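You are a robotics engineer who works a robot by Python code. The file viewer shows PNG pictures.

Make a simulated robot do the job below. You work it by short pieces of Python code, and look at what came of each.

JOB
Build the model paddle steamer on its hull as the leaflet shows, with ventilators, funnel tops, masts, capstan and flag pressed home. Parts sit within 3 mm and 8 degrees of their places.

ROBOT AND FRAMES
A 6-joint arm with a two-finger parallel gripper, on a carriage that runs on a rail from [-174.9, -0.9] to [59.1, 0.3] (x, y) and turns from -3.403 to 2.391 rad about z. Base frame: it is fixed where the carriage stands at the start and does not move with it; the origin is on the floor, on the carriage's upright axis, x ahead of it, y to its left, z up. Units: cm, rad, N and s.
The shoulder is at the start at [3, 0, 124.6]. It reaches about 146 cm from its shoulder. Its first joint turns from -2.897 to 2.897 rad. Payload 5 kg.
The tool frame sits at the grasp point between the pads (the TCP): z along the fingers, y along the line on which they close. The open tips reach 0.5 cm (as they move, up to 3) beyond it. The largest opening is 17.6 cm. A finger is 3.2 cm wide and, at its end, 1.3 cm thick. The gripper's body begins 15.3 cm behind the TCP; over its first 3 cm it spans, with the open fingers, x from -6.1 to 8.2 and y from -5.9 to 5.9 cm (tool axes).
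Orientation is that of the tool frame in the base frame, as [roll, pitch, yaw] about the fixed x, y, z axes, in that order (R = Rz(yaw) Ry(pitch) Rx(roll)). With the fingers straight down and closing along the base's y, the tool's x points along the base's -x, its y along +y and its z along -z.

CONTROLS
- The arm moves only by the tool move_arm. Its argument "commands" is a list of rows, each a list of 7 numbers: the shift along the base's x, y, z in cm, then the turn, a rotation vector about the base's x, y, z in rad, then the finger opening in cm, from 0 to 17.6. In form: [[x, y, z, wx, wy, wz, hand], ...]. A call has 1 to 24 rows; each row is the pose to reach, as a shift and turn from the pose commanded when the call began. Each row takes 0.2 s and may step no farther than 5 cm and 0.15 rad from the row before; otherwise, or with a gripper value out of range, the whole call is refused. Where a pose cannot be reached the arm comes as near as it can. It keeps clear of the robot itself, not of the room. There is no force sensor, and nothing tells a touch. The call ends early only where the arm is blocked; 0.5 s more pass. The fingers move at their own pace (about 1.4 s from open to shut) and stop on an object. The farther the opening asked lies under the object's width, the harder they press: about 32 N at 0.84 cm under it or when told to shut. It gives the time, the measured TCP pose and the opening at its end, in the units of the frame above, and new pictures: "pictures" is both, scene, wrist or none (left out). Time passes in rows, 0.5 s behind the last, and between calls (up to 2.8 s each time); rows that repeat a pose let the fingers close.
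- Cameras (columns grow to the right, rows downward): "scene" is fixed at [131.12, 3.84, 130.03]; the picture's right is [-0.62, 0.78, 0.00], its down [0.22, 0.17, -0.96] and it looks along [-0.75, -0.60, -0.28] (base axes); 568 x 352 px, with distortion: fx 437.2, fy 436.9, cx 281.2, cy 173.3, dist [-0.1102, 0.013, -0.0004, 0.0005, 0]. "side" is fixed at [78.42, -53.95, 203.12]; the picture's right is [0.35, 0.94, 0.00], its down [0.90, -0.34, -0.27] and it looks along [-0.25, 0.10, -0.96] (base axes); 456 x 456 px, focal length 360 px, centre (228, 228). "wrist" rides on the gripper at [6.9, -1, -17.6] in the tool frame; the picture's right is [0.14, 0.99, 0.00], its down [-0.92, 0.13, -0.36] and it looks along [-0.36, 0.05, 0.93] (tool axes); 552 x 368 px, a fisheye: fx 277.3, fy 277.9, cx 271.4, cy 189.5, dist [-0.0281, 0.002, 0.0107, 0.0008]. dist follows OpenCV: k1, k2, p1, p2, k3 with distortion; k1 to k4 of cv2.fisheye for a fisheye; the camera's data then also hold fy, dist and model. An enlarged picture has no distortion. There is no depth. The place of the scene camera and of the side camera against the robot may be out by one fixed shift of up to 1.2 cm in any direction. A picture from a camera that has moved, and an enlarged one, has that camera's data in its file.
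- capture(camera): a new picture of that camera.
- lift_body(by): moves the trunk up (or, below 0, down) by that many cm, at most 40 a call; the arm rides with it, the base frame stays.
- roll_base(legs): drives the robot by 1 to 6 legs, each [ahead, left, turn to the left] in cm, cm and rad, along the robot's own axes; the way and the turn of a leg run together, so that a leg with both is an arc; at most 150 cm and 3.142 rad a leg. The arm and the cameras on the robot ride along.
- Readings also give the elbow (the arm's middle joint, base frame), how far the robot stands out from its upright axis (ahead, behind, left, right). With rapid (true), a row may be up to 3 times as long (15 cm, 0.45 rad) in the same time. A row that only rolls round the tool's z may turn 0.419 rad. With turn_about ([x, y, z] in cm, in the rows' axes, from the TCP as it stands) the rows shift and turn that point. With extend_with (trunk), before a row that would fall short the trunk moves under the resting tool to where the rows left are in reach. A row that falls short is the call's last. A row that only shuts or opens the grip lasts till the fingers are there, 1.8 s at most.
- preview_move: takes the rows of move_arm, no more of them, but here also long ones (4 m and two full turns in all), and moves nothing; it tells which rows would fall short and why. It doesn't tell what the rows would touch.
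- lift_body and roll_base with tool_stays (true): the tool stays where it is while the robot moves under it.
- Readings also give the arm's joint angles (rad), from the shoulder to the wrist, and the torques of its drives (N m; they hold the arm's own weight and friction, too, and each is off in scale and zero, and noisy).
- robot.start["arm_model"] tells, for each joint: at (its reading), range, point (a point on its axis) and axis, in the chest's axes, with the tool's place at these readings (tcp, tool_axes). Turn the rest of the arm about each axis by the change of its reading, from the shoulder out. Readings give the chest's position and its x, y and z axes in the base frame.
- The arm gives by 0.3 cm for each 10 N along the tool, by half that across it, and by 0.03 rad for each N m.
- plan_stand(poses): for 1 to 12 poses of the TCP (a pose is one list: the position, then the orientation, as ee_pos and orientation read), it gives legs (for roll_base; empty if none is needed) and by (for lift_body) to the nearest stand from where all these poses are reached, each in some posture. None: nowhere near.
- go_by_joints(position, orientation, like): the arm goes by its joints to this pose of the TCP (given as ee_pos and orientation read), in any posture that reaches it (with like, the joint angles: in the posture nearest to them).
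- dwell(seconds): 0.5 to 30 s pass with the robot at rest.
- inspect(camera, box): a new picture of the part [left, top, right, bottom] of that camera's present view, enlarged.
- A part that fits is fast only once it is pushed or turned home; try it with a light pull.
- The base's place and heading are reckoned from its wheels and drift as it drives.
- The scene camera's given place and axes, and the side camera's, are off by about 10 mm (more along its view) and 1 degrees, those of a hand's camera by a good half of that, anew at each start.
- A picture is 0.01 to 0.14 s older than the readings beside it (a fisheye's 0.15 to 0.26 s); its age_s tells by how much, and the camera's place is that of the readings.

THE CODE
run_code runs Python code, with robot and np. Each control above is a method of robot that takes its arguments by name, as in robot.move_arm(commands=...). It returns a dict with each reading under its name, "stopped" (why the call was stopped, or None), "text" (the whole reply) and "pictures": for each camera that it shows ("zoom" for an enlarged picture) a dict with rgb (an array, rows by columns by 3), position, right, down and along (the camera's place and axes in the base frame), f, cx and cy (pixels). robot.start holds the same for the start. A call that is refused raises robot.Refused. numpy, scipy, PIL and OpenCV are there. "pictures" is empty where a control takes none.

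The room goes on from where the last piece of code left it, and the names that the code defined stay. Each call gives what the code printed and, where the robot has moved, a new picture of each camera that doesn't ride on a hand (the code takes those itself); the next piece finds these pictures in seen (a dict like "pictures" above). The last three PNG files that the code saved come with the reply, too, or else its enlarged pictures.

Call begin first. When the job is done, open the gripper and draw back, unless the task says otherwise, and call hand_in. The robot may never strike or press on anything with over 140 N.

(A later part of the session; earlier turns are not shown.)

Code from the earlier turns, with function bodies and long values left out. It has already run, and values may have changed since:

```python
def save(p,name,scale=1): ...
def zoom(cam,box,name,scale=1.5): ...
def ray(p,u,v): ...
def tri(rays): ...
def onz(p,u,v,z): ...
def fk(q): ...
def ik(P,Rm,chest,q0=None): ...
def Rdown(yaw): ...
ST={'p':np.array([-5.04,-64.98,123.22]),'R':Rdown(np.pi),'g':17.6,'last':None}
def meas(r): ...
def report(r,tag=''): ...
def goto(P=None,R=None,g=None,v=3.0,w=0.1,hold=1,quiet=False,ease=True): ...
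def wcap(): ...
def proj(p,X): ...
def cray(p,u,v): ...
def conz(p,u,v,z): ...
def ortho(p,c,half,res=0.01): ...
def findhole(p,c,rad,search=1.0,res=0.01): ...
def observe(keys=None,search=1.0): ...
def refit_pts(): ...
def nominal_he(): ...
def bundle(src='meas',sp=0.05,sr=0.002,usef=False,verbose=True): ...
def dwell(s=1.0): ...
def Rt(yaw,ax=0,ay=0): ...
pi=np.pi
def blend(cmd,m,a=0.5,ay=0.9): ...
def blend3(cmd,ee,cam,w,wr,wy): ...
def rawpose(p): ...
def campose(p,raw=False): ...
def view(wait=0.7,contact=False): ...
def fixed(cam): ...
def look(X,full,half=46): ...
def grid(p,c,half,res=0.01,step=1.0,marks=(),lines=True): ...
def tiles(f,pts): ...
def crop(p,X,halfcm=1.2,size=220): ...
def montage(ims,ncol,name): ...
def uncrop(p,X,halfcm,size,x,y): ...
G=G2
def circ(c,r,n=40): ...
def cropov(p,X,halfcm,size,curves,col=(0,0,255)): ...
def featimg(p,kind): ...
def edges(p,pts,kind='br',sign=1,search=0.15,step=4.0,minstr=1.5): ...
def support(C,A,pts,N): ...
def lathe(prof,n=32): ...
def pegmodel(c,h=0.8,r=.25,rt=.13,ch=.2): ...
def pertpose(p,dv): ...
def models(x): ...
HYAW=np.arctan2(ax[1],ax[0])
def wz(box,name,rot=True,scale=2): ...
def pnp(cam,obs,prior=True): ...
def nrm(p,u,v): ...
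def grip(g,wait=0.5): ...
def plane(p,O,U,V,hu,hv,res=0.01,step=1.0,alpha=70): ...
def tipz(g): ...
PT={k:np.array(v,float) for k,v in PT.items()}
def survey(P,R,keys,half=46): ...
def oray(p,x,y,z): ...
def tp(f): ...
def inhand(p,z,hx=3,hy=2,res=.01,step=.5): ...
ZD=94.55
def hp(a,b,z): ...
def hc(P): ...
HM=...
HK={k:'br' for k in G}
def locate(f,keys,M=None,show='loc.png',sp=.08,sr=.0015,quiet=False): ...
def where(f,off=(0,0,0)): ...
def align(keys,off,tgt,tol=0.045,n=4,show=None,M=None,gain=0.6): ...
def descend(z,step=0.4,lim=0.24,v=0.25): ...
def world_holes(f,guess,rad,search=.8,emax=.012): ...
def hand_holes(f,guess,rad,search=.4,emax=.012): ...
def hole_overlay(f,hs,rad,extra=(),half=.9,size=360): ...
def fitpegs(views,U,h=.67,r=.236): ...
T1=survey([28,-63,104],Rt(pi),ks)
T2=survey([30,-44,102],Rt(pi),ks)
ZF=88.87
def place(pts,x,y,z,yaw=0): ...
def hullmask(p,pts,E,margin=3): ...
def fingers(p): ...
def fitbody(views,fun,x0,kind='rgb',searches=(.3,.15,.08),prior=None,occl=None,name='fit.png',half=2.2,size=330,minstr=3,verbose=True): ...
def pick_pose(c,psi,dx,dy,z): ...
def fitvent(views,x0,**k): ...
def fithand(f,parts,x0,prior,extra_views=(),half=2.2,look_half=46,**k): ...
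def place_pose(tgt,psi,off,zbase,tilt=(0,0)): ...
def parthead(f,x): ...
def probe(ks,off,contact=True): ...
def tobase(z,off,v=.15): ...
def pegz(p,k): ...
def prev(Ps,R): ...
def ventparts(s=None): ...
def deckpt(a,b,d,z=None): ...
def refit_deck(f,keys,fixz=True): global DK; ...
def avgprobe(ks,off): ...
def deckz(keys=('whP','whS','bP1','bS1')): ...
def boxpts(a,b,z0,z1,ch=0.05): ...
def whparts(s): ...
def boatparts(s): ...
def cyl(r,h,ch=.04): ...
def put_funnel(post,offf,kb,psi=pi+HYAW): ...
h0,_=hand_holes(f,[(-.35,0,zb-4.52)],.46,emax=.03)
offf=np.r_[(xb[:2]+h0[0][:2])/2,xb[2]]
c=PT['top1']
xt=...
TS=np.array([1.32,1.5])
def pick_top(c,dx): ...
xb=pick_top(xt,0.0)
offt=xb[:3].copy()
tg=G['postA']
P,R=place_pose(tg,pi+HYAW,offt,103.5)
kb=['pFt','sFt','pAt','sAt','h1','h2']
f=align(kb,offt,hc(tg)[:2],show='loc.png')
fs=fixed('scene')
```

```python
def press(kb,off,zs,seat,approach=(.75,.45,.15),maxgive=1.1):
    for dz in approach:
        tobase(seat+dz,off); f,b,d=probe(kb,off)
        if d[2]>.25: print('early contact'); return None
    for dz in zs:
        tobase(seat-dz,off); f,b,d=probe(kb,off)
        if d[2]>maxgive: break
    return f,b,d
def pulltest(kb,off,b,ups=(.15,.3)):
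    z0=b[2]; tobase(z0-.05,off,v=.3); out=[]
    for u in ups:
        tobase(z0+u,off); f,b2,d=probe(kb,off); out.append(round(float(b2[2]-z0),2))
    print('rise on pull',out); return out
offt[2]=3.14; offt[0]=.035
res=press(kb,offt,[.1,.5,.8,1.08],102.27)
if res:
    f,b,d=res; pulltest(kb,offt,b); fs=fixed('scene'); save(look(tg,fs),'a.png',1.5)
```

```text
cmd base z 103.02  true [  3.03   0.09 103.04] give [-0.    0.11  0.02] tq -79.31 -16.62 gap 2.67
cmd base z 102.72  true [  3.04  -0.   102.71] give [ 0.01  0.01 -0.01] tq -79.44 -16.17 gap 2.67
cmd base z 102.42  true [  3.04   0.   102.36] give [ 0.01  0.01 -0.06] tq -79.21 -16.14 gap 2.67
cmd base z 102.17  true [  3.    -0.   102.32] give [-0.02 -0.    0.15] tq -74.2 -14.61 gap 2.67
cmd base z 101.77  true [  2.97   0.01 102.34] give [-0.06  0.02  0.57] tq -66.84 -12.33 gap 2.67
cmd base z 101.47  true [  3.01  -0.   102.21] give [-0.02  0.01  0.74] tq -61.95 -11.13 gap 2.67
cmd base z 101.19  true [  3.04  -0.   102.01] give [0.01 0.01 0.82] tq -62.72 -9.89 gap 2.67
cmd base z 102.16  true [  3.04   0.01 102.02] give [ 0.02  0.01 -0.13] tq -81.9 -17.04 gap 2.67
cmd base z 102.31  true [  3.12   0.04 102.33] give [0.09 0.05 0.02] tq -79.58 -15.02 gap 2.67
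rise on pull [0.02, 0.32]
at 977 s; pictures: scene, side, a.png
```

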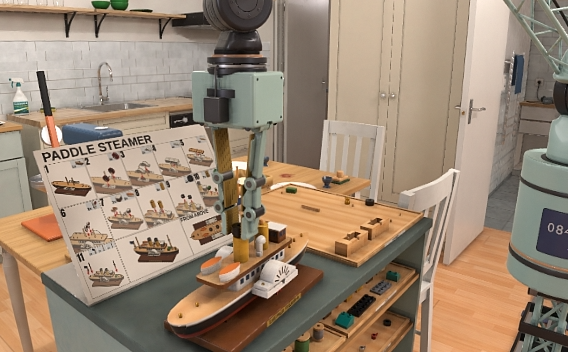

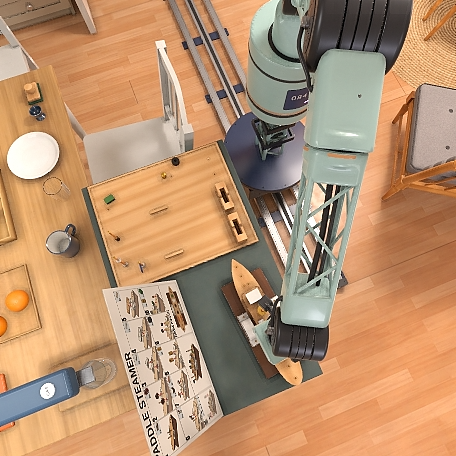

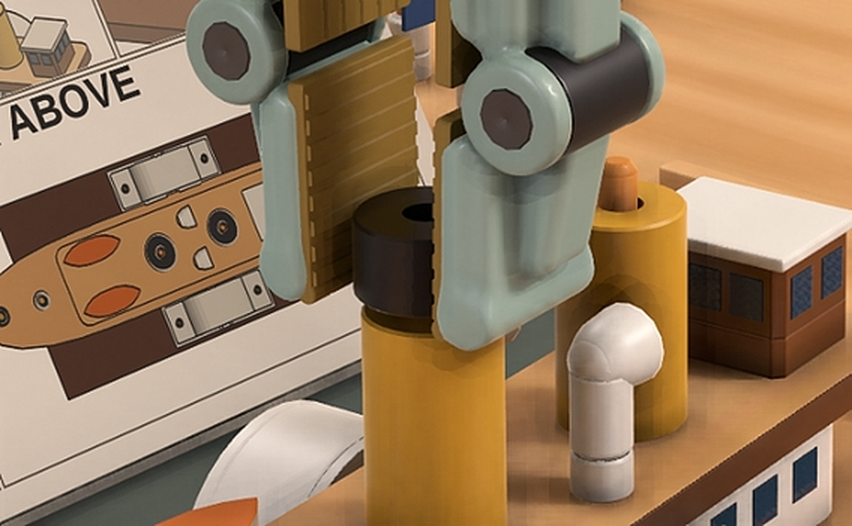

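```python
tobase(101.95,offt); tobase(102.0,offt); grip(3.5,.5); goto(ST['p']+[0,0,3.2],v=.8); grip(0,.5)
def tippress(xy,ztop,kb,gives=(.3,.8,1.2,1.5),psi=None,dx=0):
    off=np.array([dx,0,2.57]); P,R=place_pose(xy,pi+HYAW if psi is None else psi,off,ztop+.5); goto(P,R,v=.8,quiet=True)
    f=align(kb,off,hc(np.r_[xy[:2],0])[:2],tol=.1,n=2)
    tobase(ztop+.1,off)
    for g_ in gives:
        tobase(ztop-g_,off); f,b,d=probe(kb,off)
    dwell(1); fs=fixed('scene'); p=look(np.r_[xy[:2],ztop],fs)
    tobase(ztop+.2,off,v=.3); goto(ST['p']+[0,0,1.0],v=.6,quiet=True); return p
p=tippress(tg,103.8,kb); save(p,'a.png',1.5)
```

```text
t 981.2 pos [ 84.65 -42.81 108.38] err [0.04 0.05 0.04] rot [-1. -2. -2.] gap 3.48 stop None
locate shift [ 0.092 -0.039 -0.008] [-1.  -0.   0.2] {'pFt': (20, 0.018), 'sFt': (20, 0.028), 'pAt': (21, 0.035), 'sAt': (20, 0.013), 'h1': (24, 0.005), 'h2': (23, 0.007)}
hull coords [  3.084  -0.018 104.313] rot(ex,ey,z) mrad [-1.9 -1.  -0.1]
cmd base z 103.50  true [  3.    -0.02 103.89] give [-0.01 -0.01  0.39] tq -71.69 -13.56 gap 0.01
cmd base z 103.00  true [  3.02  -0.02 103.88] give [ 0.   -0.01  0.88] tq -58.53 -9.55 gap 0.01
cmd base z 102.60  true [  3.01  -0.02 103.88] give [-0.01 -0.    1.28] tq -50.7 -6.99 gap 0.01
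cmd base z 102.30  true [  3.01  -0.01 103.88] give [-0.    0.    1.58] tq -44.69 -4.91 gap 0.01
at 994 s; pictures: scene, side, a.png
```

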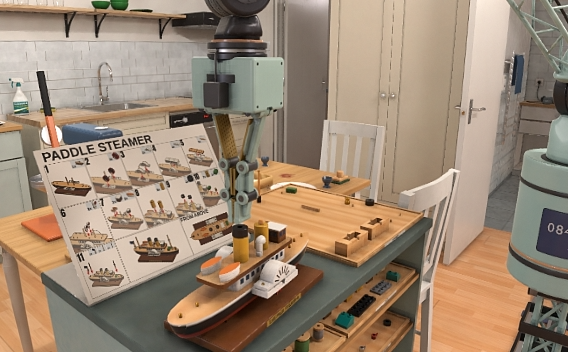

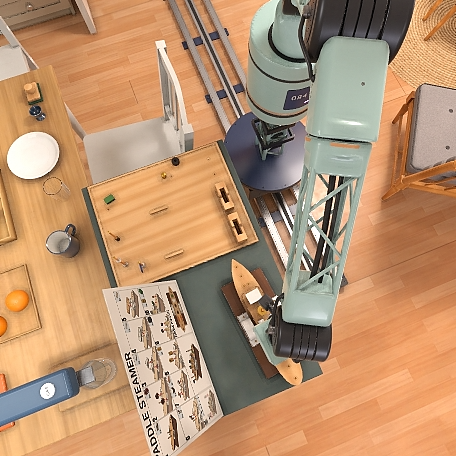

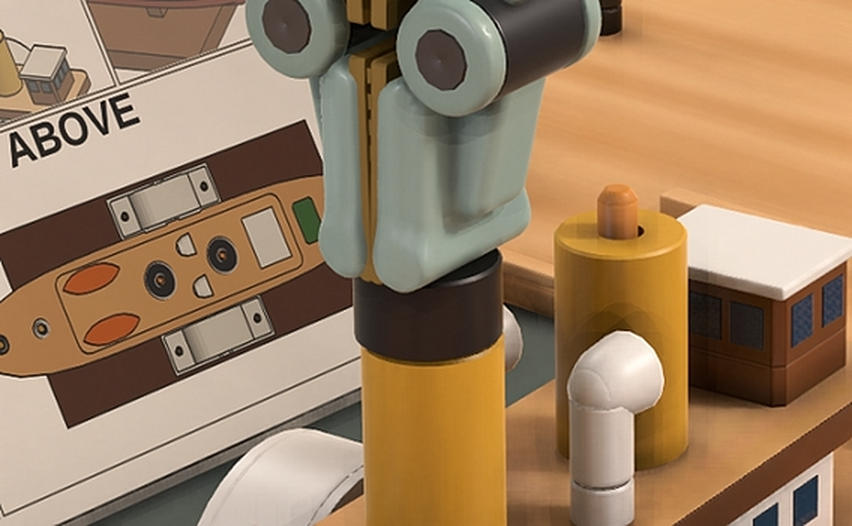

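```python
def lightpull(xy,zbase,off,gopen,glight,kb,psi=None,up=(.2,.4),show='a.png',zlook=None):
    grip(gopen,.5); P,R=place_pose(xy,pi+HYAW if psi is None else psi,off,zbase); goto([P[0],P[1],ST['p'][2]],R,quiet=True); goto(P,v=.6,quiet=True)
    f=align(kb,off,hc(np.r_[xy[:2],0])[:2],tol=.08,n=3)
    r=grip(glight+.45,0); r=grip(glight,.6); probe(kb,off); c=np.r_[xy[:2],zbase+.5 if zlook is None else zlook]; pics=[look(c,fixed('scene'))]
    for u in up:
        tobase(zbase+u,off); probe(kb,off); pics.append(look(c,fixed('scene')))
    montage([crop(p,c,2.2,380) for p in pics],4,show); return pics
offt=np.array([0,0,3.14])
pics=lightpull(tg,102.32,offt,3.6,2.5,kb)
```

```text
locate shift [ 0.03  -0.014  0.028] [-0.1 -0.4  0.1] {'pFt': (21, 0.015), 'sFt': (21, 0.012), 'pAt': (22, 0.027), 'h1': (25, 0.005), 'h2': (24, 0.007)}
hull coords [  3.011  -0.027 102.321] rot(ex,ey,z) mrad [-0.7 -1.5 -0.4]
cmd base z 102.32  true [  3.01  -0.   102.3 ] give [ 0.    0.   -0.02] tq -78.01 -15.71 gap 2.73
cmd base z 102.52  true [  3.01  -0.   102.3 ] give [-0.    0.01 -0.22] tq -81.44 -16.69 gap 2.73
cmd base z 102.72  true [  3.01   0.01 102.66] give [-0.    0.02 -0.06] tq -82.99 -17.1 gap 2.73
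at 1004 s; pictures: scene, side, a.png
```

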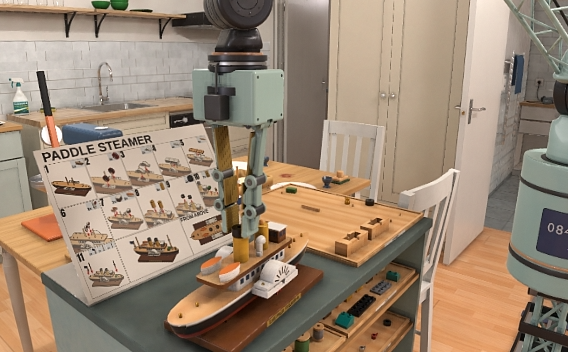

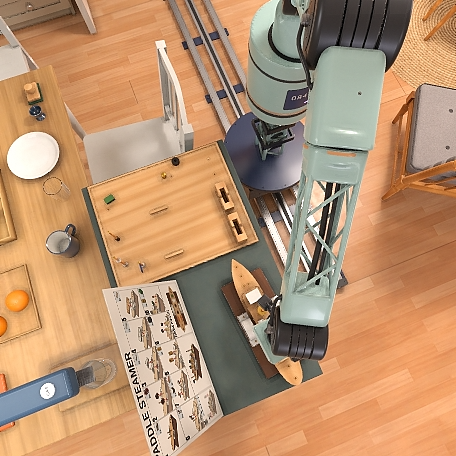

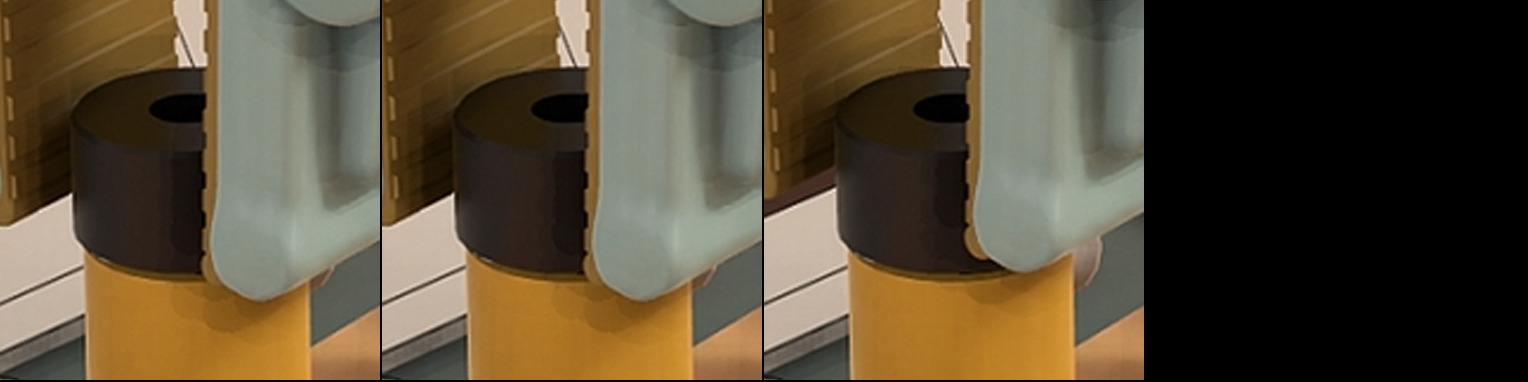

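```python
grip(3.8,.5); goto(ST['p']+[0,0,5],v=1.5)
goto([40,-52,110],Rt(pi),4.2); goto([22.2,-51,104]); goto([22.2,-51,97],v=1.5)
f=view(); c=PT['top2']; TS=np.array([1.35,1.5])
xt,i1=fitbody([look(c,f),T2['top2']],lambda x:[place(m,x[0],x[1],ZF) for m in cyl(*TS,.06)],[21.7,-51.05],searches=(.35,.15,.06),half=2.8,name='a.png')
xb=pick_top(xt,0.5); offt=xb[:3].copy()
```

```text
t 1007.5 pos [ 84.74 -42.71 110.83] err [ 0.19  0.17 -0.03] rot [-0. -2. -2.] gap 3.76 stop None
 t 1011.7 pos [ 40.04 -52.1  109.9 ] err [ 0.04 -0.1  -0.1 ] rot [-2. -4.  4.] gap 4.21 stop None
 t 1014.1 pos [ 22.19 -51.05 103.88] err [-0.01 -0.05 -0.12] rot [-2. -8.  5.] gap 4.21 stop None
 t 1015.9 pos [ 22.18 -51.1   96.81] err [-0.02 -0.1  -0.19] rot [-3. -4.  3.] gap 4.21 stop None
fit [ 21.443 -51.011] n 308 med res 0.017
 t 1017.8 pos [ 21.94 -50.87  94.24] err [-0.    0.14 -0.06] rot [-1. -4.  3.] gap 4.21 stop None
down 93.55:(-0.05 0.13 -0.13) 92.80:(-0.04 0.02 0.10) 92.08:(-0.07 0.09 -0.08)
fit [ 21.398 -51.038] n 158 med res 0.021
[ 0.522 -0.082  3.142]
 t 1024.0 pos [ 21.88 -50.92  92.03] err [-0.06  0.09 -0.05] rot [-3. -4.  3.] gap 2.66 stop None
 t 1025.4 pos [ 21.88 -50.94  93.61] err [-0.06  0.07  0.03] rot [-3. -4.  3.] gap 2.66 stop None
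 t 1026.9 pos [ 21.93 -51.03 100.52] err [-0.01 -0.02 -0.06] rot [2. 1. 5.] gap 2.66 stop None
fit [ 0.476 -0.016  3.149 -0.004 -0.013  0.   ] n 92 med res 0.002
at 1028 s; pictures: scene, side, a.png, c.png
```

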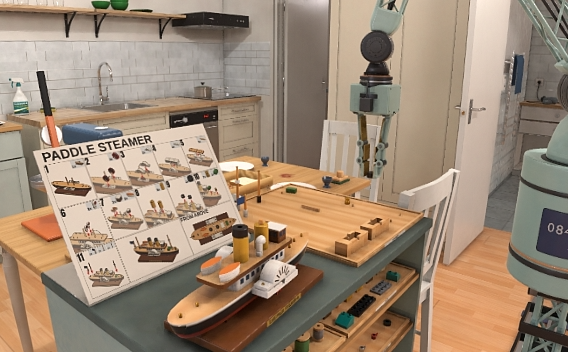

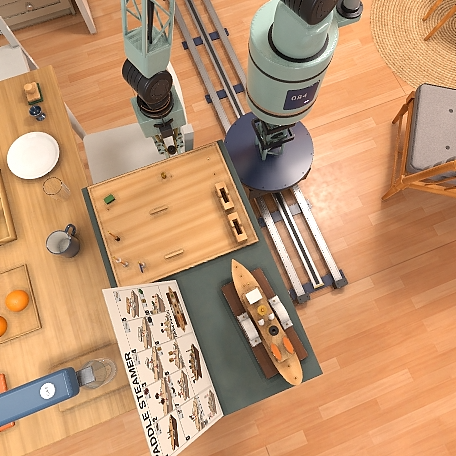

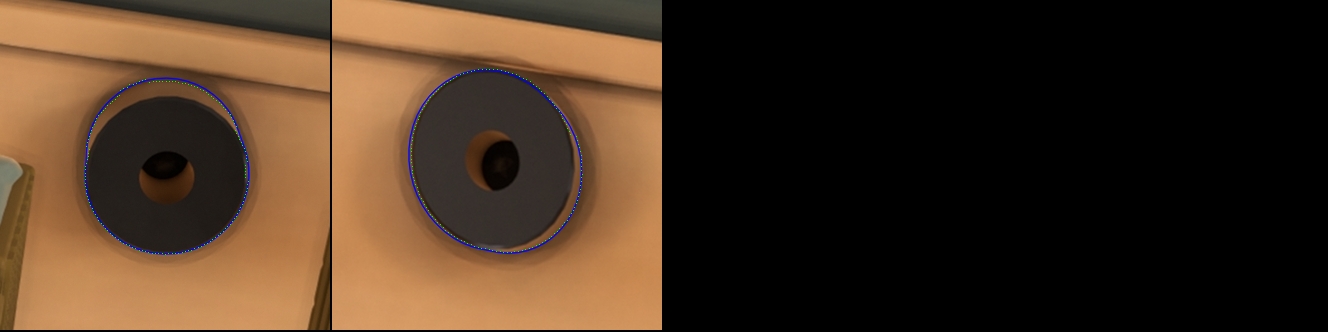

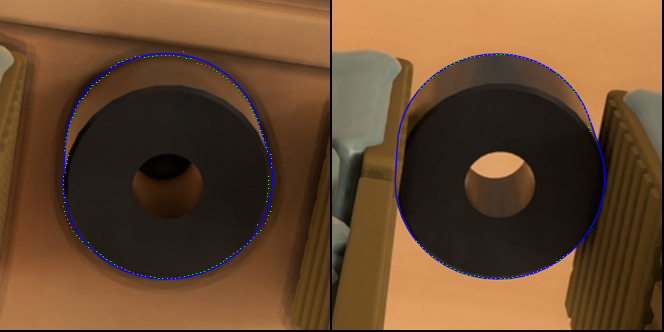

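```python
offt[0]=.49
tg=G['postF']; P,R=place_pose(tg,pi+HYAW,offt,103.5)
goto([24,-51,110],v=2.5); goto([P[0],P[1],110.5],R); goto(P+[0,0,1.5],v=1); goto(P,v=.5)
kb=['h1','h2','fm','cap','pFt','sFt']
f=align(kb,offt,hc(tg)[:2],show=None)
res=press(kb,offt,[.1],102.3)
assert res and res[1][2]<102.42
tobase(102.3,offt); grip(3.5,.5); goto(ST['p']+[0,0,3.2],v=.8); grip(0,.5)
p=tippress(tg,103.85,kb); save(p,'b.png',1.5)
pics=lightpull(tg,102.32,np.array([0,0,3.14]),3.6,2.5,kb)
```

```text
t 1029.1 pos [ 23.96 -51.12 110.03] err [-0.04 -0.12  0.03] rot [4. 1. 5.] gap 2.66 stop None
 t 1033.8 pos [ 79.21 -43.32 110.41] err [ 0.14  0.15 -0.09] rot [-1. -1. -2.] gap 2.66 stop None
 t 1035.3 pos [ 78.93 -43.37 107.94] err [-0.14  0.1  -0.21] rot [-1. -1. -2.] gap 2.66 stop None
 t 1036.6 pos [ 79.11 -43.47 106.6 ] err [ 0.04  0.   -0.05] rot [ 1. -1. -2.] gap 2.66 stop None
locate shift [ 0.011  0.017 -0.045] [-0.7 -0.4 -0.1] {'h1': (21, 0.013), 'h2': (21, 0.005), 'fm': (21, 0.005), 'cap': (24, 0.005), 'pFt': (21, 0.014), 'sFt': (20, 0.012)}
hull coords [ -2.978   0.012 103.47 ] rot(ex,ey,z) mrad [-1.9 -0.4 -2.2]
cmd base z 103.05  true [ -3.03  -0.03 103.05] give [-0.02 -0.02  0.  ] tq -74.0 -15.73 gap 2.66
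cmd base z 102.75  true [ -3.08   0.04 102.74] give [-0.07  0.05 -0.01] tq -75.52 -14.39 gap 2.66
cmd base z 102.45  true [ -3.01   0.05 102.44] give [-0.    0.06 -0.01] tq -74.95 -16.14 gap 2.66
cmd base z 102.20  true [ -3.05  -0.   102.4 ] give [-0.05  0.02  0.2 ] tq -72.56 -15.81 gap 2.66
 t 1046.3 pos [ 79.02 -43.53 108.66] err [-0.05 -0.06  0.01] rot [-0. -3.  1.] gap 3.46 stop None
locate shift [ 0.016  0.016 -0.014] [-0.7 -0.2 -0. ] {'h1': (21, 0.01), 'h2': (21, 0.01), 'fm': (21, 0.004), 'cap': (23, 0.009), 'pFt': (21, 0.024), 'sFt': (20, 0.009)}
hull coords [ -2.958   0.05  104.312] rot(ex,ey,z) mrad [-4.3  1.4 -0.7]
cmd base z 103.55  true [ -2.99   0.04 103.89] give [0.02 0.05 0.34] tq -67.09 -12.49 gap 0.0
cmd base z 103.05  true [ -2.99   0.02 103.91] give [0.01 0.03 0.86] tq -58.55 -9.77 gap 0.0
cmd base z 102.65  true [ -2.99   0.04 103.89] give [0.01 0.05 1.24] tq -48.35 -6.13 gap 0.0
cmd base z 102.35  true [ -2.99   0.01 103.89] give [0.01 0.02 1.54] tq -41.19 -3.17 gap 0.0
locate shift [0.003 0.055 0.057] [-0.5 -0.2 -0.2] {'h1': (22, 0.012), 'h2': (22, 0.007), 'fm': (22, 0.006), 'cap': (25, 0.005), 'pFt': (22, 0.016), 'sFt': (21, 0.009)}
hull coords [ -2.993   0.013 102.291] rot(ex,ey,z) mrad [-0.1  0.9 -0.5]
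cmd base z 102.32  true [ -2.99   0.02 102.29] give [ 0.02  0.03 -0.03] tq -74.77 -14.76 gap 2.67
cmd base z 102.52  true [ -2.99   0.02 102.34] give [ 0.02  0.02 -0.18] tq -79.72 -15.91 gap 2.67
cmd base z 102.72  true [ -2.97   0.01 102.66] give [ 0.04  0.01 -0.06] tq -78.62 -16.48 gap 2.67
at 1069 s; pictures: scene, side, b.png, a.png
```

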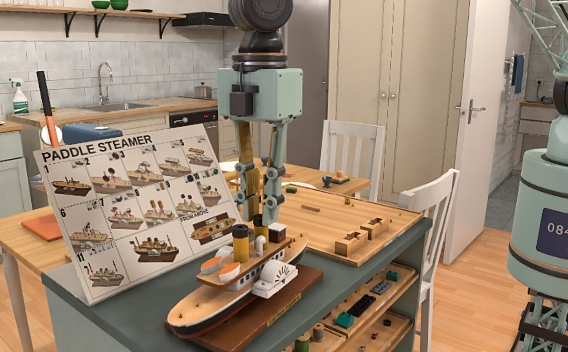

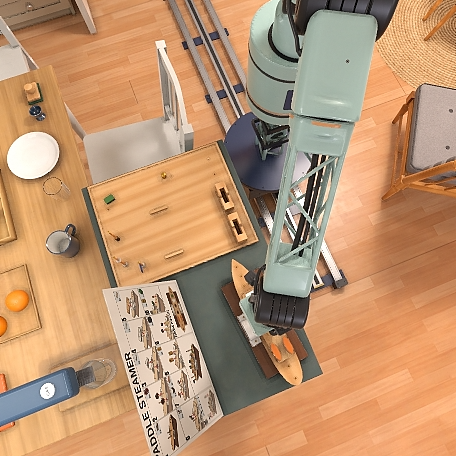

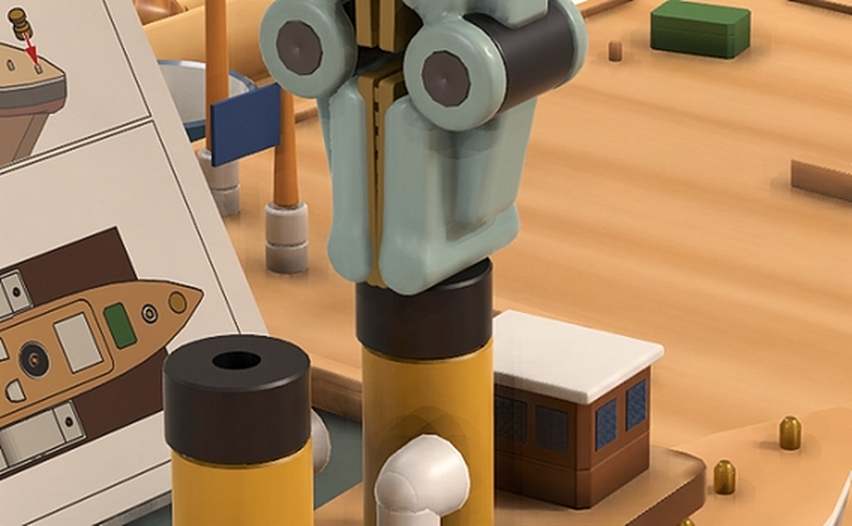

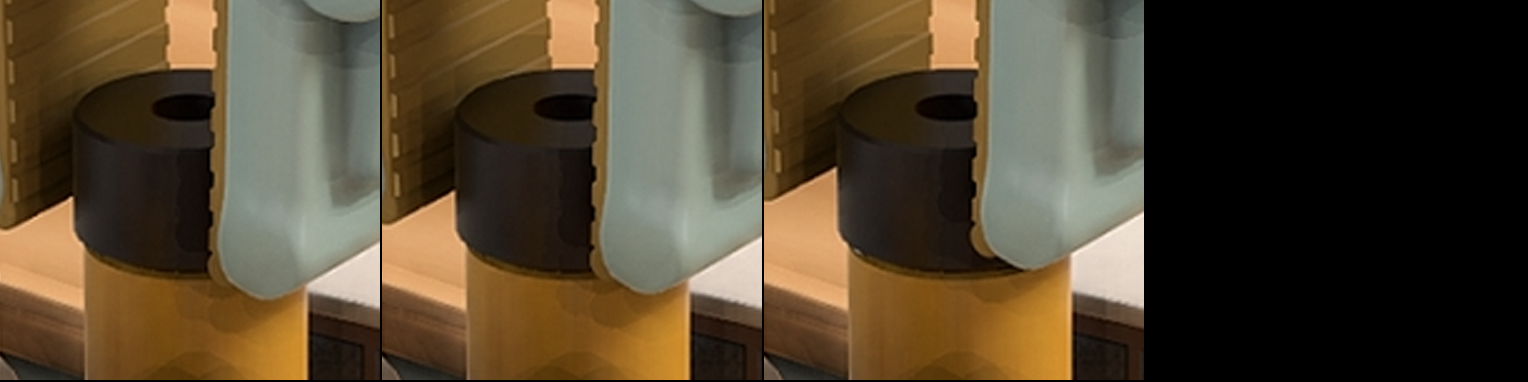

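```python
grip(3.8,.5); goto(ST['p']+[0,0,5],v=1.5)
goto([42,-54,111],Rt(pi),4.6)
Ta=survey([31.9,-54.4,101],Rt(pi),['caps']); Tb=survey([24,-62,101],Rt(pi),['caps','hatch']); Tc_=survey([31,-72,106],Rt(pi),['hatch','mmast'])
fs=fixed('scene'); sc_=look(PT['caps'],fs); sh=look(PT['hatch'],fs)
montage([grid(Ta['caps'],[25,-56.4,91],1.5,.0075,.5),grid(Tc_['hatch'],[26.4,-76.2,90.1],2.4,.012,.5),plane(sc_,[24.9,-56.45,ZF],[-.49,.87,0],[0,0,-1],(-1.5,1.5),(-2.7,.3),.0075,.5),crop(Tb['caps'],PT['caps'],2,400),crop(Tb['hatch'],PT['hatch'],2.5,400),crop(sh,PT['hatch'],2.5,400)],3,'a.png')
```

```text
t 1072.1 pos [ 78.61 -43.49 110.99] err [0.03 0.05 0.13] rot [1. 2. 0.] gap 3.75 stop None
 t 1075.5 pos [ 42.01 -53.81 111.07] err [0.01 0.19 0.07] rot [ 3. -2.  1.] gap 4.56 stop None
 t 1077.3 pos [ 31.99 -54.28 100.92] err [ 0.09  0.12 -0.08] rot [1. 0. 1.] gap 4.56 stop None
 t 1079.6 pos [ 23.98 -61.94 101.08] err [-0.02  0.06  0.08] rot [ 4. -4.  2.] gap 4.56 stop None
 t 1082.1 pos [ 31.07 -72.11 106.09] err [ 0.07 -0.11  0.09] rot [ 6.  5. -1.] gap 4.56 stop None
at 1083 s; pictures: scene, side, a.png
```

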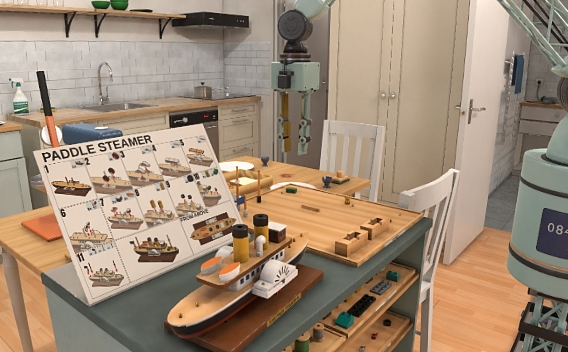

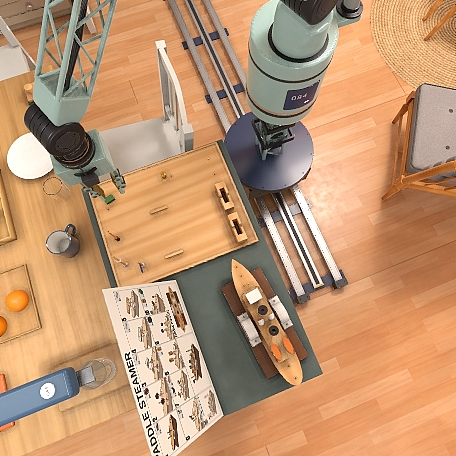

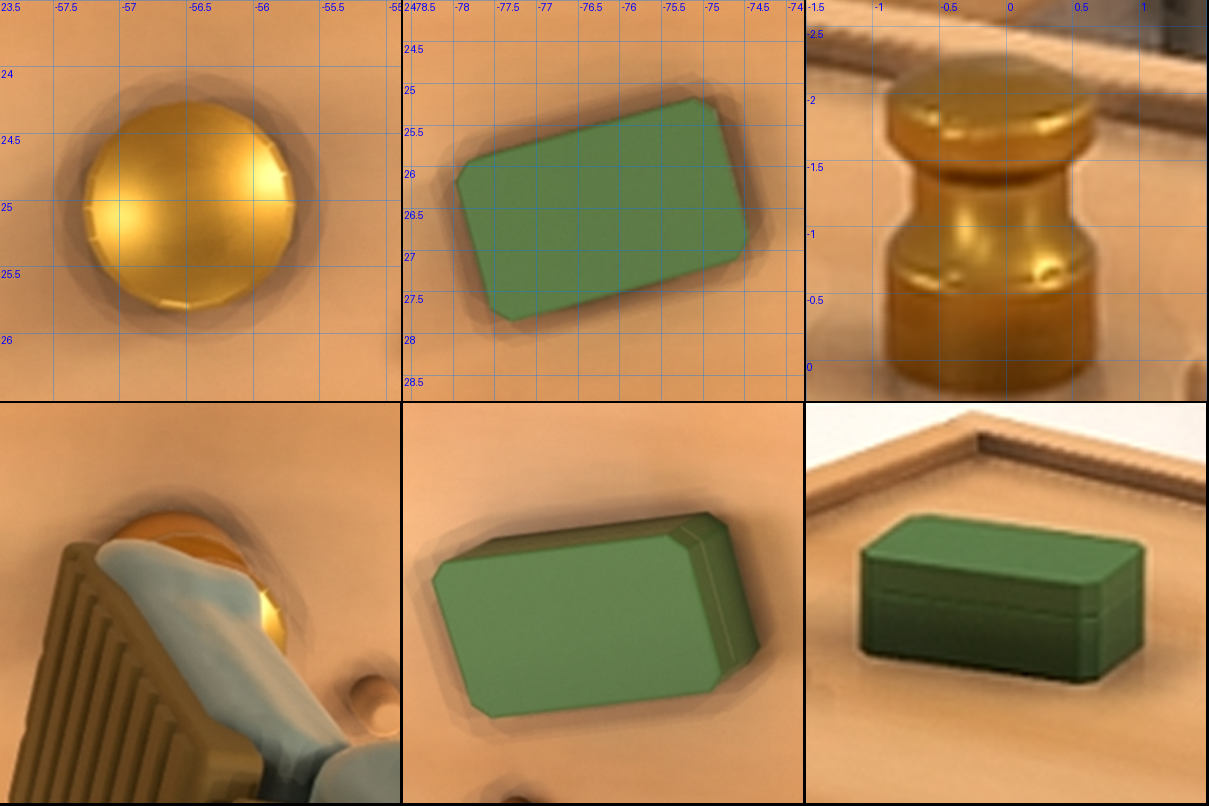

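```python
def hatchparts(s): return [boxpts(s[0],s[1],0,s[2],.2)]
xh_,i1=fitbody([Tb['hatch'],Tc_['hatch'],sh],lambda x:[place(m,x[0],x[1],ZF,x[2]) for m in hatchparts(x[3:])],[26.52,-76.2,.26,1.0,1.6,1.3],searches=(.25,.12,.06),half=2.5,name=None); HS=xh_[3:]
P,R=pick_pose(xh_,pi+xh_[2],-.6,0,97); goto(P+[0,0,6],R,4.6); goto(P,v=1.5)
f=view(); xv,i2=fitbody([look([xh_[0],xh_[1],89.5],f)],lambda x:[place(m,x[0],x[1],ZF,x[2]) for m in hatchparts(HS)],xh_[:3],searches=(.25,.1,.06),half=2.5,name=None); assert np.linalg.norm(xv[:2]-xh_[:2])<.25
descend(92.15,step=1,v=.5,lim=.3)
grip(3.7,0); r=grip(2.7,.6); report(r); f=view(0); zb=f['tool'][0][2]-ZF
goto(ST['p']+[0,0,1.5],v=.5); goto(ST['p']+[0,0,7],v=2)
f=view(); xb,i3=fithand(f,hatchparts(HS),[-.6,0,zb,0,0,0],[.3,.3,.03,.02,.02,.05],searches=(.2,.1,.06),half=2.5,name=None)
montage(i1+i2+i3,5,'a.png')
```

```text
fit [ 26.522 -76.218   0.262   1.      1.586   1.373] n 382 med res 0.009
 t 1084.1 pos [ 25.95 -76.56 103.08] err [ 0.01 -0.19  0.08] rot [ 5.  2. -4.] gap 4.56 stop None
 t 1085.8 pos [ 25.97 -76.41  97.03] err [ 0.03 -0.04  0.03] rot [ 2.  4. -6.] gap 4.56 stop None
fit [ 26.522 -76.218   0.262] n 160 med res 0.013
down 96.00:(-0.06 0.00 0.09) 95.00:(-0.19 -0.16 0.03) 94.00:(-0.03 -0.07 0.13) 93.00:(0.11 0.13 0.08) 92.15:(-0.14 0.08 -0.07)
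 t 1092.6 pos [ 25.8  -76.29  92.07] err [-0.14  0.08 -0.08] rot [0. 4. 4.] gap 3.23 stop None
 t 1093.9 pos [ 25.96 -76.46  93.42] err [ 0.02 -0.09 -0.23] rot [0. 4. 4.] gap 3.23 stop None
 t 1095.5 pos [ 25.98 -76.25 100.61] err [ 0.04  0.12 -0.04] rot [0. 4. 4.] gap 3.23 stop None
fit [-0.607 -0.001  3.205 -0.001  0.003 -0.   ] n 89 med res 0.031
at 1096 s; pictures: scene, side, a.png
```

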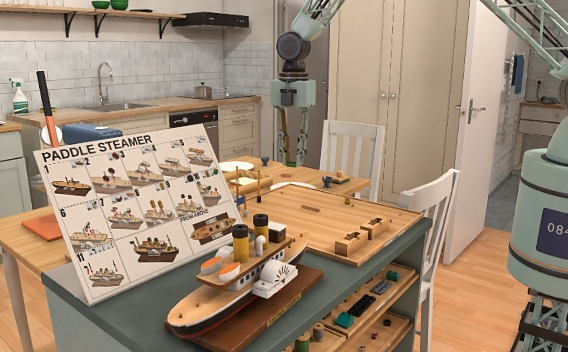

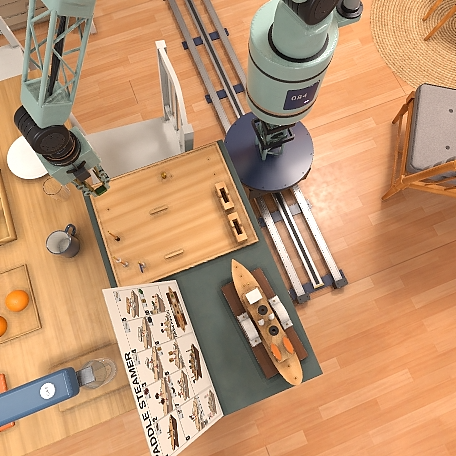

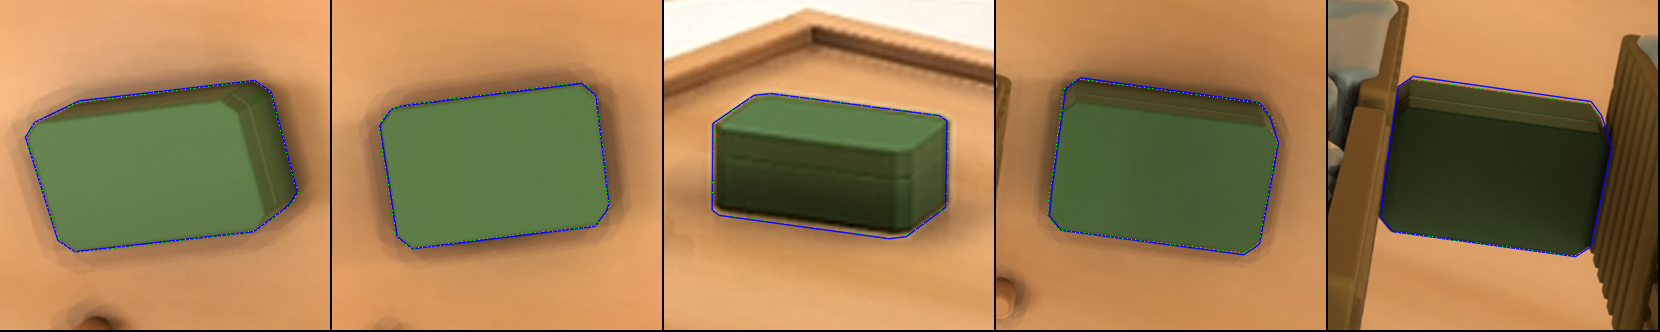

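```python
HS=np.array([1.0,1.6,1.3])
xb,i3=fithand(f,hatchparts(HS),xb,[.3,.3,.03,.02,.02,.05],searches=(.1,.06),half=2.5,name=None); offh=xb[:3].copy()
tg=(G['h1']+G['h2'])/2; P,R=place_pose(tg,pi+HYAW+xb[5],offh,95.6)
goto([27,-72,109],v=2.5); goto([48,-54,109]); goto([P[0],P[1],108],R); goto(P+[0,0,4],v=1.5)
kb=['fm','cap','pFt','sFt']
f=align(kb,offh,hc(tg)[:2],tol=.1,n=2); goto(ST['p']-[0,0,4],v=.7)
f=align(kb,offh,hc(tg)[:2],show='loc.png')
save(look(tg,f,60),'b.png',1.5)
for z in [95.2,94.95,94.7,94.48]:
    tobase(z,offh); f,b,d=probe(kb,offh)
    if d[2]>.2: break
fs=fixed('scene'); save(look(tg,fs),'a.png',1.5)
```

```text
fit [-0.648 -0.029  3.208 -0.001 -0.002 -0.   ] n 88 med res 0.003
 t 1098.1 pos [ 27.1  -72.   109.01] err [0.1  0.   0.01] rot [0. 4. 4.] gap 3.23 stop None
 t 1100.8 pos [ 48.03 -54.09 108.92] err [ 0.03 -0.09 -0.08] rot [ 2. -1.  4.] gap 3.23 stop None
 t 1103.4 pos [ 69.16 -44.54 108.06] err [-0.11  0.01  0.06] rot [1. 0. 2.] gap 3.23 stop None
 t 1104.9 pos [ 69.38 -44.46 102.71] err [ 0.11  0.09 -0.1 ] rot [1. 0. 2.] gap 3.23 stop None
locate shift [-0.022  0.027 -0.036] [-0.2  0.3  0.6] {'fm': (27, 0.009), 'cap': (25, 0.007), 'sFt': (12, 0.014)}
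hull coords [-11.696   0.012  99.515] rot(ex,ey,z) mrad [-0.2  0.8  2.1]
 t 1107.5 pos [ 69.2  -44.49  98.72] err [-0.07  0.06 -0.09] rot [1. 0. 2.] gap 3.23 stop None
locate shift [ 0.081  0.045 -0.066] [-0.4  0.6  1.1] {'fm': (33, 0.008), 'cap': (30, 0.008), 'sFt': (13, 0.014)}
hull coords [-11.704   0.038  95.488] rot(ex,ey,z) mrad [-0.6  0.7  2. ]
cmd base z 95.20  true [-11.72   0.05  95.06] give [ 0.01  0.05 -0.14] tq -70.66 -11.61 gap 3.23
cmd base z 94.95  true [-11.72   0.04  94.8 ] give [ 0.01  0.04 -0.14] tq -72.53 -12.76 gap 3.23
cmd base z 94.70  true [-11.72   0.05  94.58] give [ 0.01  0.06 -0.12] tq -70.82 -12.29 gap 3.23
cmd base z 94.48  true [-11.72   0.05  94.51] give [0.   0.05 0.03] tq -66.4 -10.54 gap 3.23
at 1114 s; pictures: scene, side, loc.png, b.png, a.png
```

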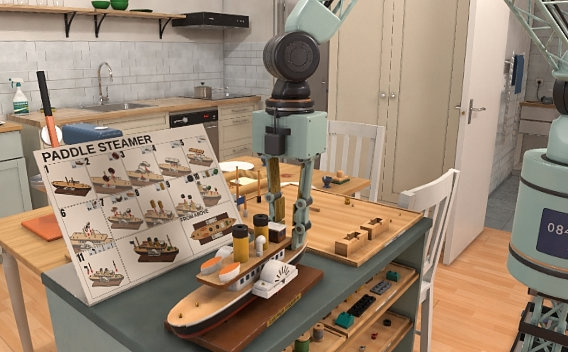

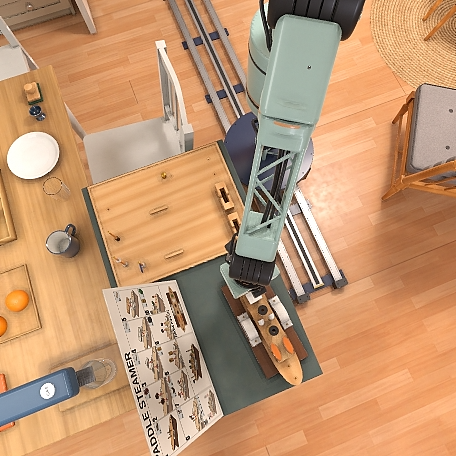

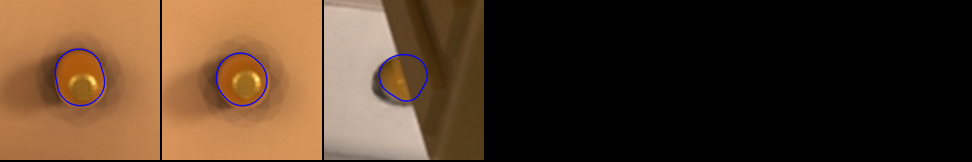

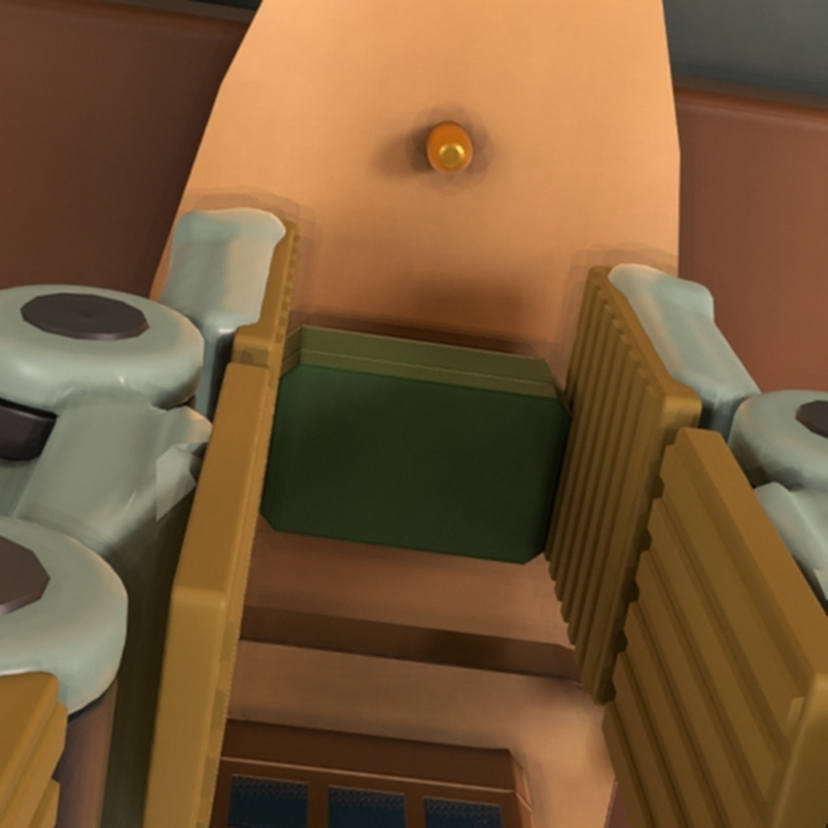

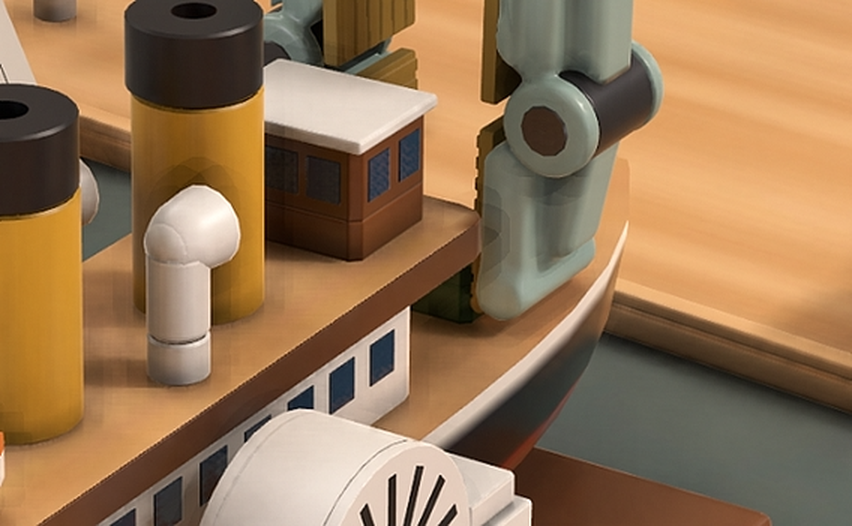

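```python
tobase(94.55,offh); grip(4.2,.5); goto(ST['p']+[0,0,2],v=.6); goto(ST['p']+[0,0,8],v=2)
goto(hp(-17.8,0,109),Rt(HYAW),3.2)
f=view(); locate(f,['fm','cap'],show=None)
xh_,i1=fitbody([look(tg,f)],lambda x:[place(m,x[0],x[1],ZD,x[2]) for m in hatchparts(HS)],[tg[0],tg[1],HYAW],searches=(.15,.06),half=2.5,name=None); print(hc(np.r_[xh_[:2],ZD]),xh_[2]-HYAW)
HM['hatch']=place(hatchparts(HS)[0],xh_[0],xh_[1],ZD,xh_[2]); HK['hatch']='rgb'
def capparts(): return [lathe([(.75,0),(.79,.04),(.79,.85)],48),lathe([(.6,1.5),(.79,1.72),(.79,2.0),(.74,2.06),(.3,2.14)],48)]
goto([45,-50,108],Rt(pi/2)); goto([25.04,-56.48,103]); goto([25.04,-56.48,96],v=1.5)
c=np.array([25.04,-56.48,90]); f=view(); xv,i2=fitbody([look(c,f)],lambda x:[place(m,x[0],x[1],ZF) for m in capparts()],c[:2],searches=(.25,.1,.06),name=None); assert np.linalg.norm(xv-c[:2])<.25
descend(92.15,step=1,v=.5,lim=.3)
f=view(); xv,i3=fitbody([look(c,f)],lambda x:[place(m,x[0],x[1],ZF) for m in capparts()],xv,searches=(.2,.1,.06),name=None); Pt,Rt_=f['tool']; o=Rt_.T@(np.array([xv[0],xv[1],ZF])-Pt); print(o); assert abs(o[1])<.3
grip(2.1,0); r=grip(1.4,.5); r=grip(.9,.5); report(r); f=view(0); zb=f['tool'][0][2]-ZF
goto(ST['p']+[0,0,1.5],v=.5); goto(ST['p']+[0,0,7],v=2)
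f=view(); xb,i4=fithand(f,capparts(),[o[0],0,zb,0,0,0],[.3,.3,.03,.03,.03,.001],searches=(.15,.1,.06),name=None)
montage(i1+i2+i3+i4,4,'a.png')
```

```text
t 1116.8 pos [ 69.28 -44.61  99.78] err [ 0.01 -0.06  0.02] rot [1. 0. 2.] gap 4.16 stop None
 t 1118.4 pos [ 69.29 -44.56 107.81] err [ 0.02 -0.01  0.05] rot [-1. -2.  2.] gap 4.16 stop None
 t 1125.9 pos [ 63.87 -45.24 109.01] err [-0.01 -0.07  0.01] rot [ 2.  2. -1.] gap 3.14 stop None
locate shift [-0.064  0.021 -0.02 ] [ 0.2  0.3 -0.1] {'fm': (21, 0.005), 'cap': (22, 0.005)}
fit [ 69.906 -44.458   0.112] n 160 med res 0.005
[-11.728   0.045  94.55 ] 0.0016924687861517435
 t 1130.5 pos [ 44.97 -50.09 107.92] err [-0.03 -0.09 -0.08] rot [-1. -4. -1.] gap 3.14 stop None
 t 1133.1 pos [ 25.01 -56.49 103.04] err [-0.03 -0.01  0.04] rot [-1. -4. -3.] gap 3.14 stop None
 t 1134.9 pos [ 25.02 -56.67  95.89] err [-0.02 -0.19 -0.11] rot [ 1. -2. -3.] gap 3.14 stop None
fit [ 25.098 -56.457] n 123 med res 0.009
down 95.00:(-0.01 -0.02 -0.08) 94.00:(0.01 0.01 -0.17) 93.00:(0.03 0.01 0.04) 92.15:(-0.02 -0.17 -0.11)
fit [ 25.036 -56.497] n 154 med res 0.004
[0.086 0.048 3.249]
 t 1143.1 pos [ 25.01 -56.62  92.07] err [-0.03 -0.14 -0.08] rot [-1. -2. -3.] gap 1.61 stop None
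 t 1144.4 pos [ 24.94 -56.55  93.52] err [-0.1  -0.07 -0.13] rot [-1. -2. -3.] gap 1.61 stop None
 t 1146.0 pos [ 25.12 -56.51 100.71] err [ 0.08 -0.03  0.06] rot [-1. -2. -3.] gap 1.61 stop None
fit [ 0.1   -0.017  3.242  0.002  0.002 -0.   ] n 60 med res 0.002
at 1147 s; pictures: scene, side, a.png
```

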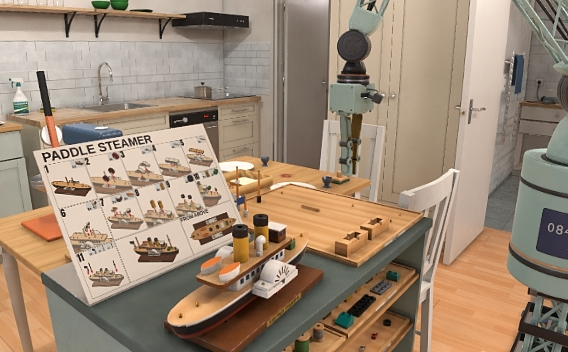

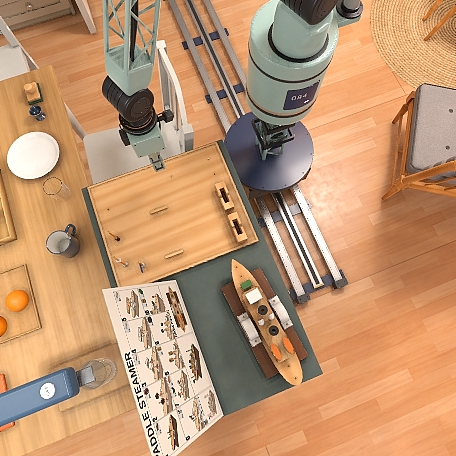

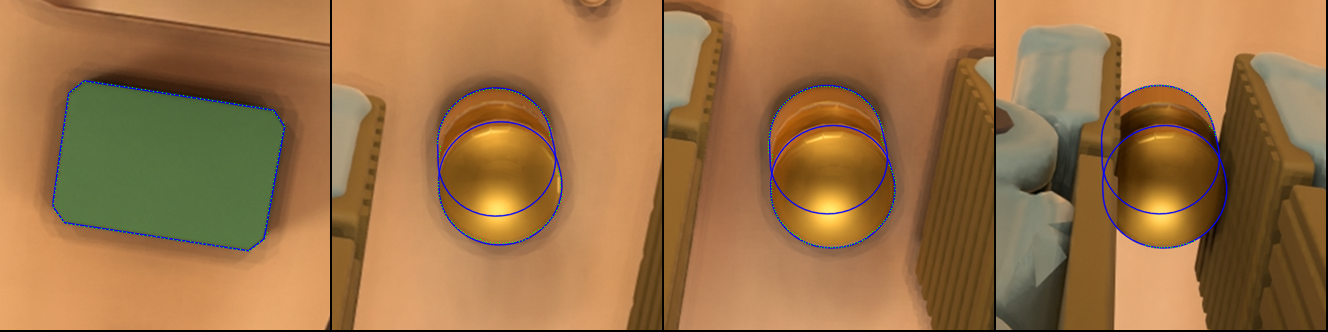

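```python
import inspect as _i
goto([25.04,-56.48,109],quiet=True)
off=xb[:3].copy()
P,R=place_pose(G['cap'],HYAW,off,ZD+3.0)
goto([P[0],P[1],109],R); goto(P,v=2)
f=view(); save(f['rgb'],'w.png') if False else None
locate(f,['fm','hatch']); where(f,off)
from PIL import Image
Image.fromarray(f['rgb']).save('w.png')
```

```text
t 1152.0 pos [ 63.83 -45.26 108.93] err [ 0.08 -0.05 -0.07] rot [ 2. -2. -2.] gap 1.61 stop None
 t 1153.9 pos [ 63.62 -45.2  100.69] err [-0.13  0.01 -0.1 ] rot [ 2. -2. -2.] gap 1.61 stop None
locate shift [-0.088 -0.02   0.018] [ 0.1  0.4 -0.1] {'fm': (29, 0.005), 'hatch': (160, 0.006)}
hull coords [-17.975  -0.027  97.486] rot(ex,ey,z) mrad [  -1.5   -1.5 3139.5]
at 1155 s; pictures: scene, side, loc.png, w.png
```

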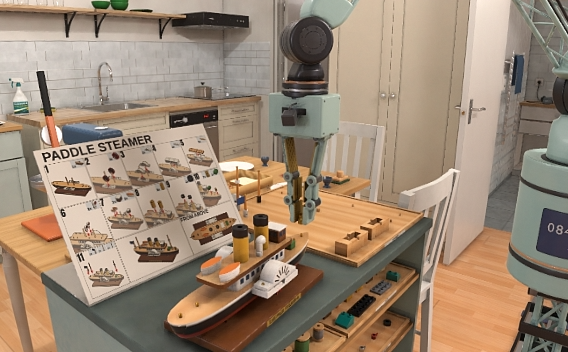

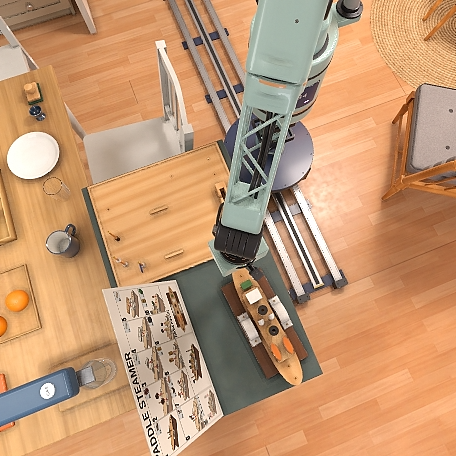

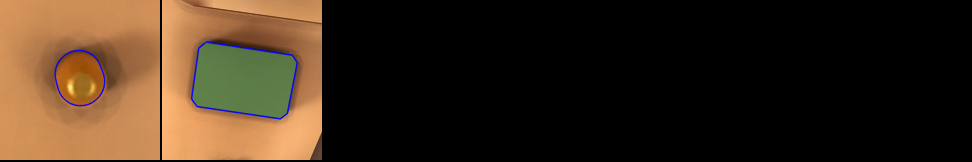

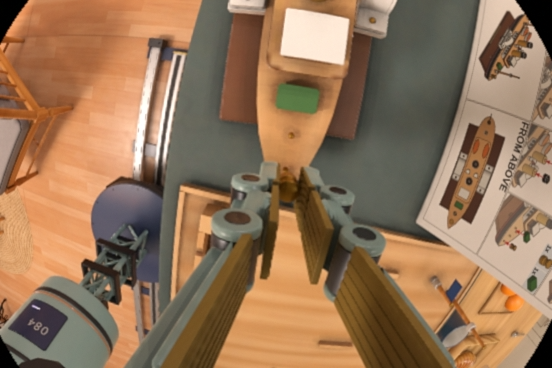

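```python
x2,_=fithand(f,capparts(),xb,[.1,.1,.1,.01,.01,.001],half=1.6,name='fit.png')
kb=['fm','hatch']
tobase(95.23+.4,off,v=.6)
f=align(kb,off,hc(G['cap'])[:2],show='loc.png')
print(hc(G['cap']))
Image.fromarray(crop(look(np.r_[G['cap'][:2],96],f),np.r_[G['cap'][:2],96],2.2,500)).save('w.png')
```

```text
fit [ 0.107 -0.017  3.224  0.001  0.004  0.   ] n 62 med res 0.002
locate shift [ 0.004 -0.04   0.014] [-0.   0.2 -0.3] {'fm': (32, 0.005), 'hatch': (160, 0.005)}
hull coords [-17.837  -0.039  95.613] rot(ex,ey,z) mrad [  -1.3   -2.  3139.8]
[-17.832  -0.005  95.221]
at 1156 s; pictures: scene, side, fit.png, loc.png, w.png
```

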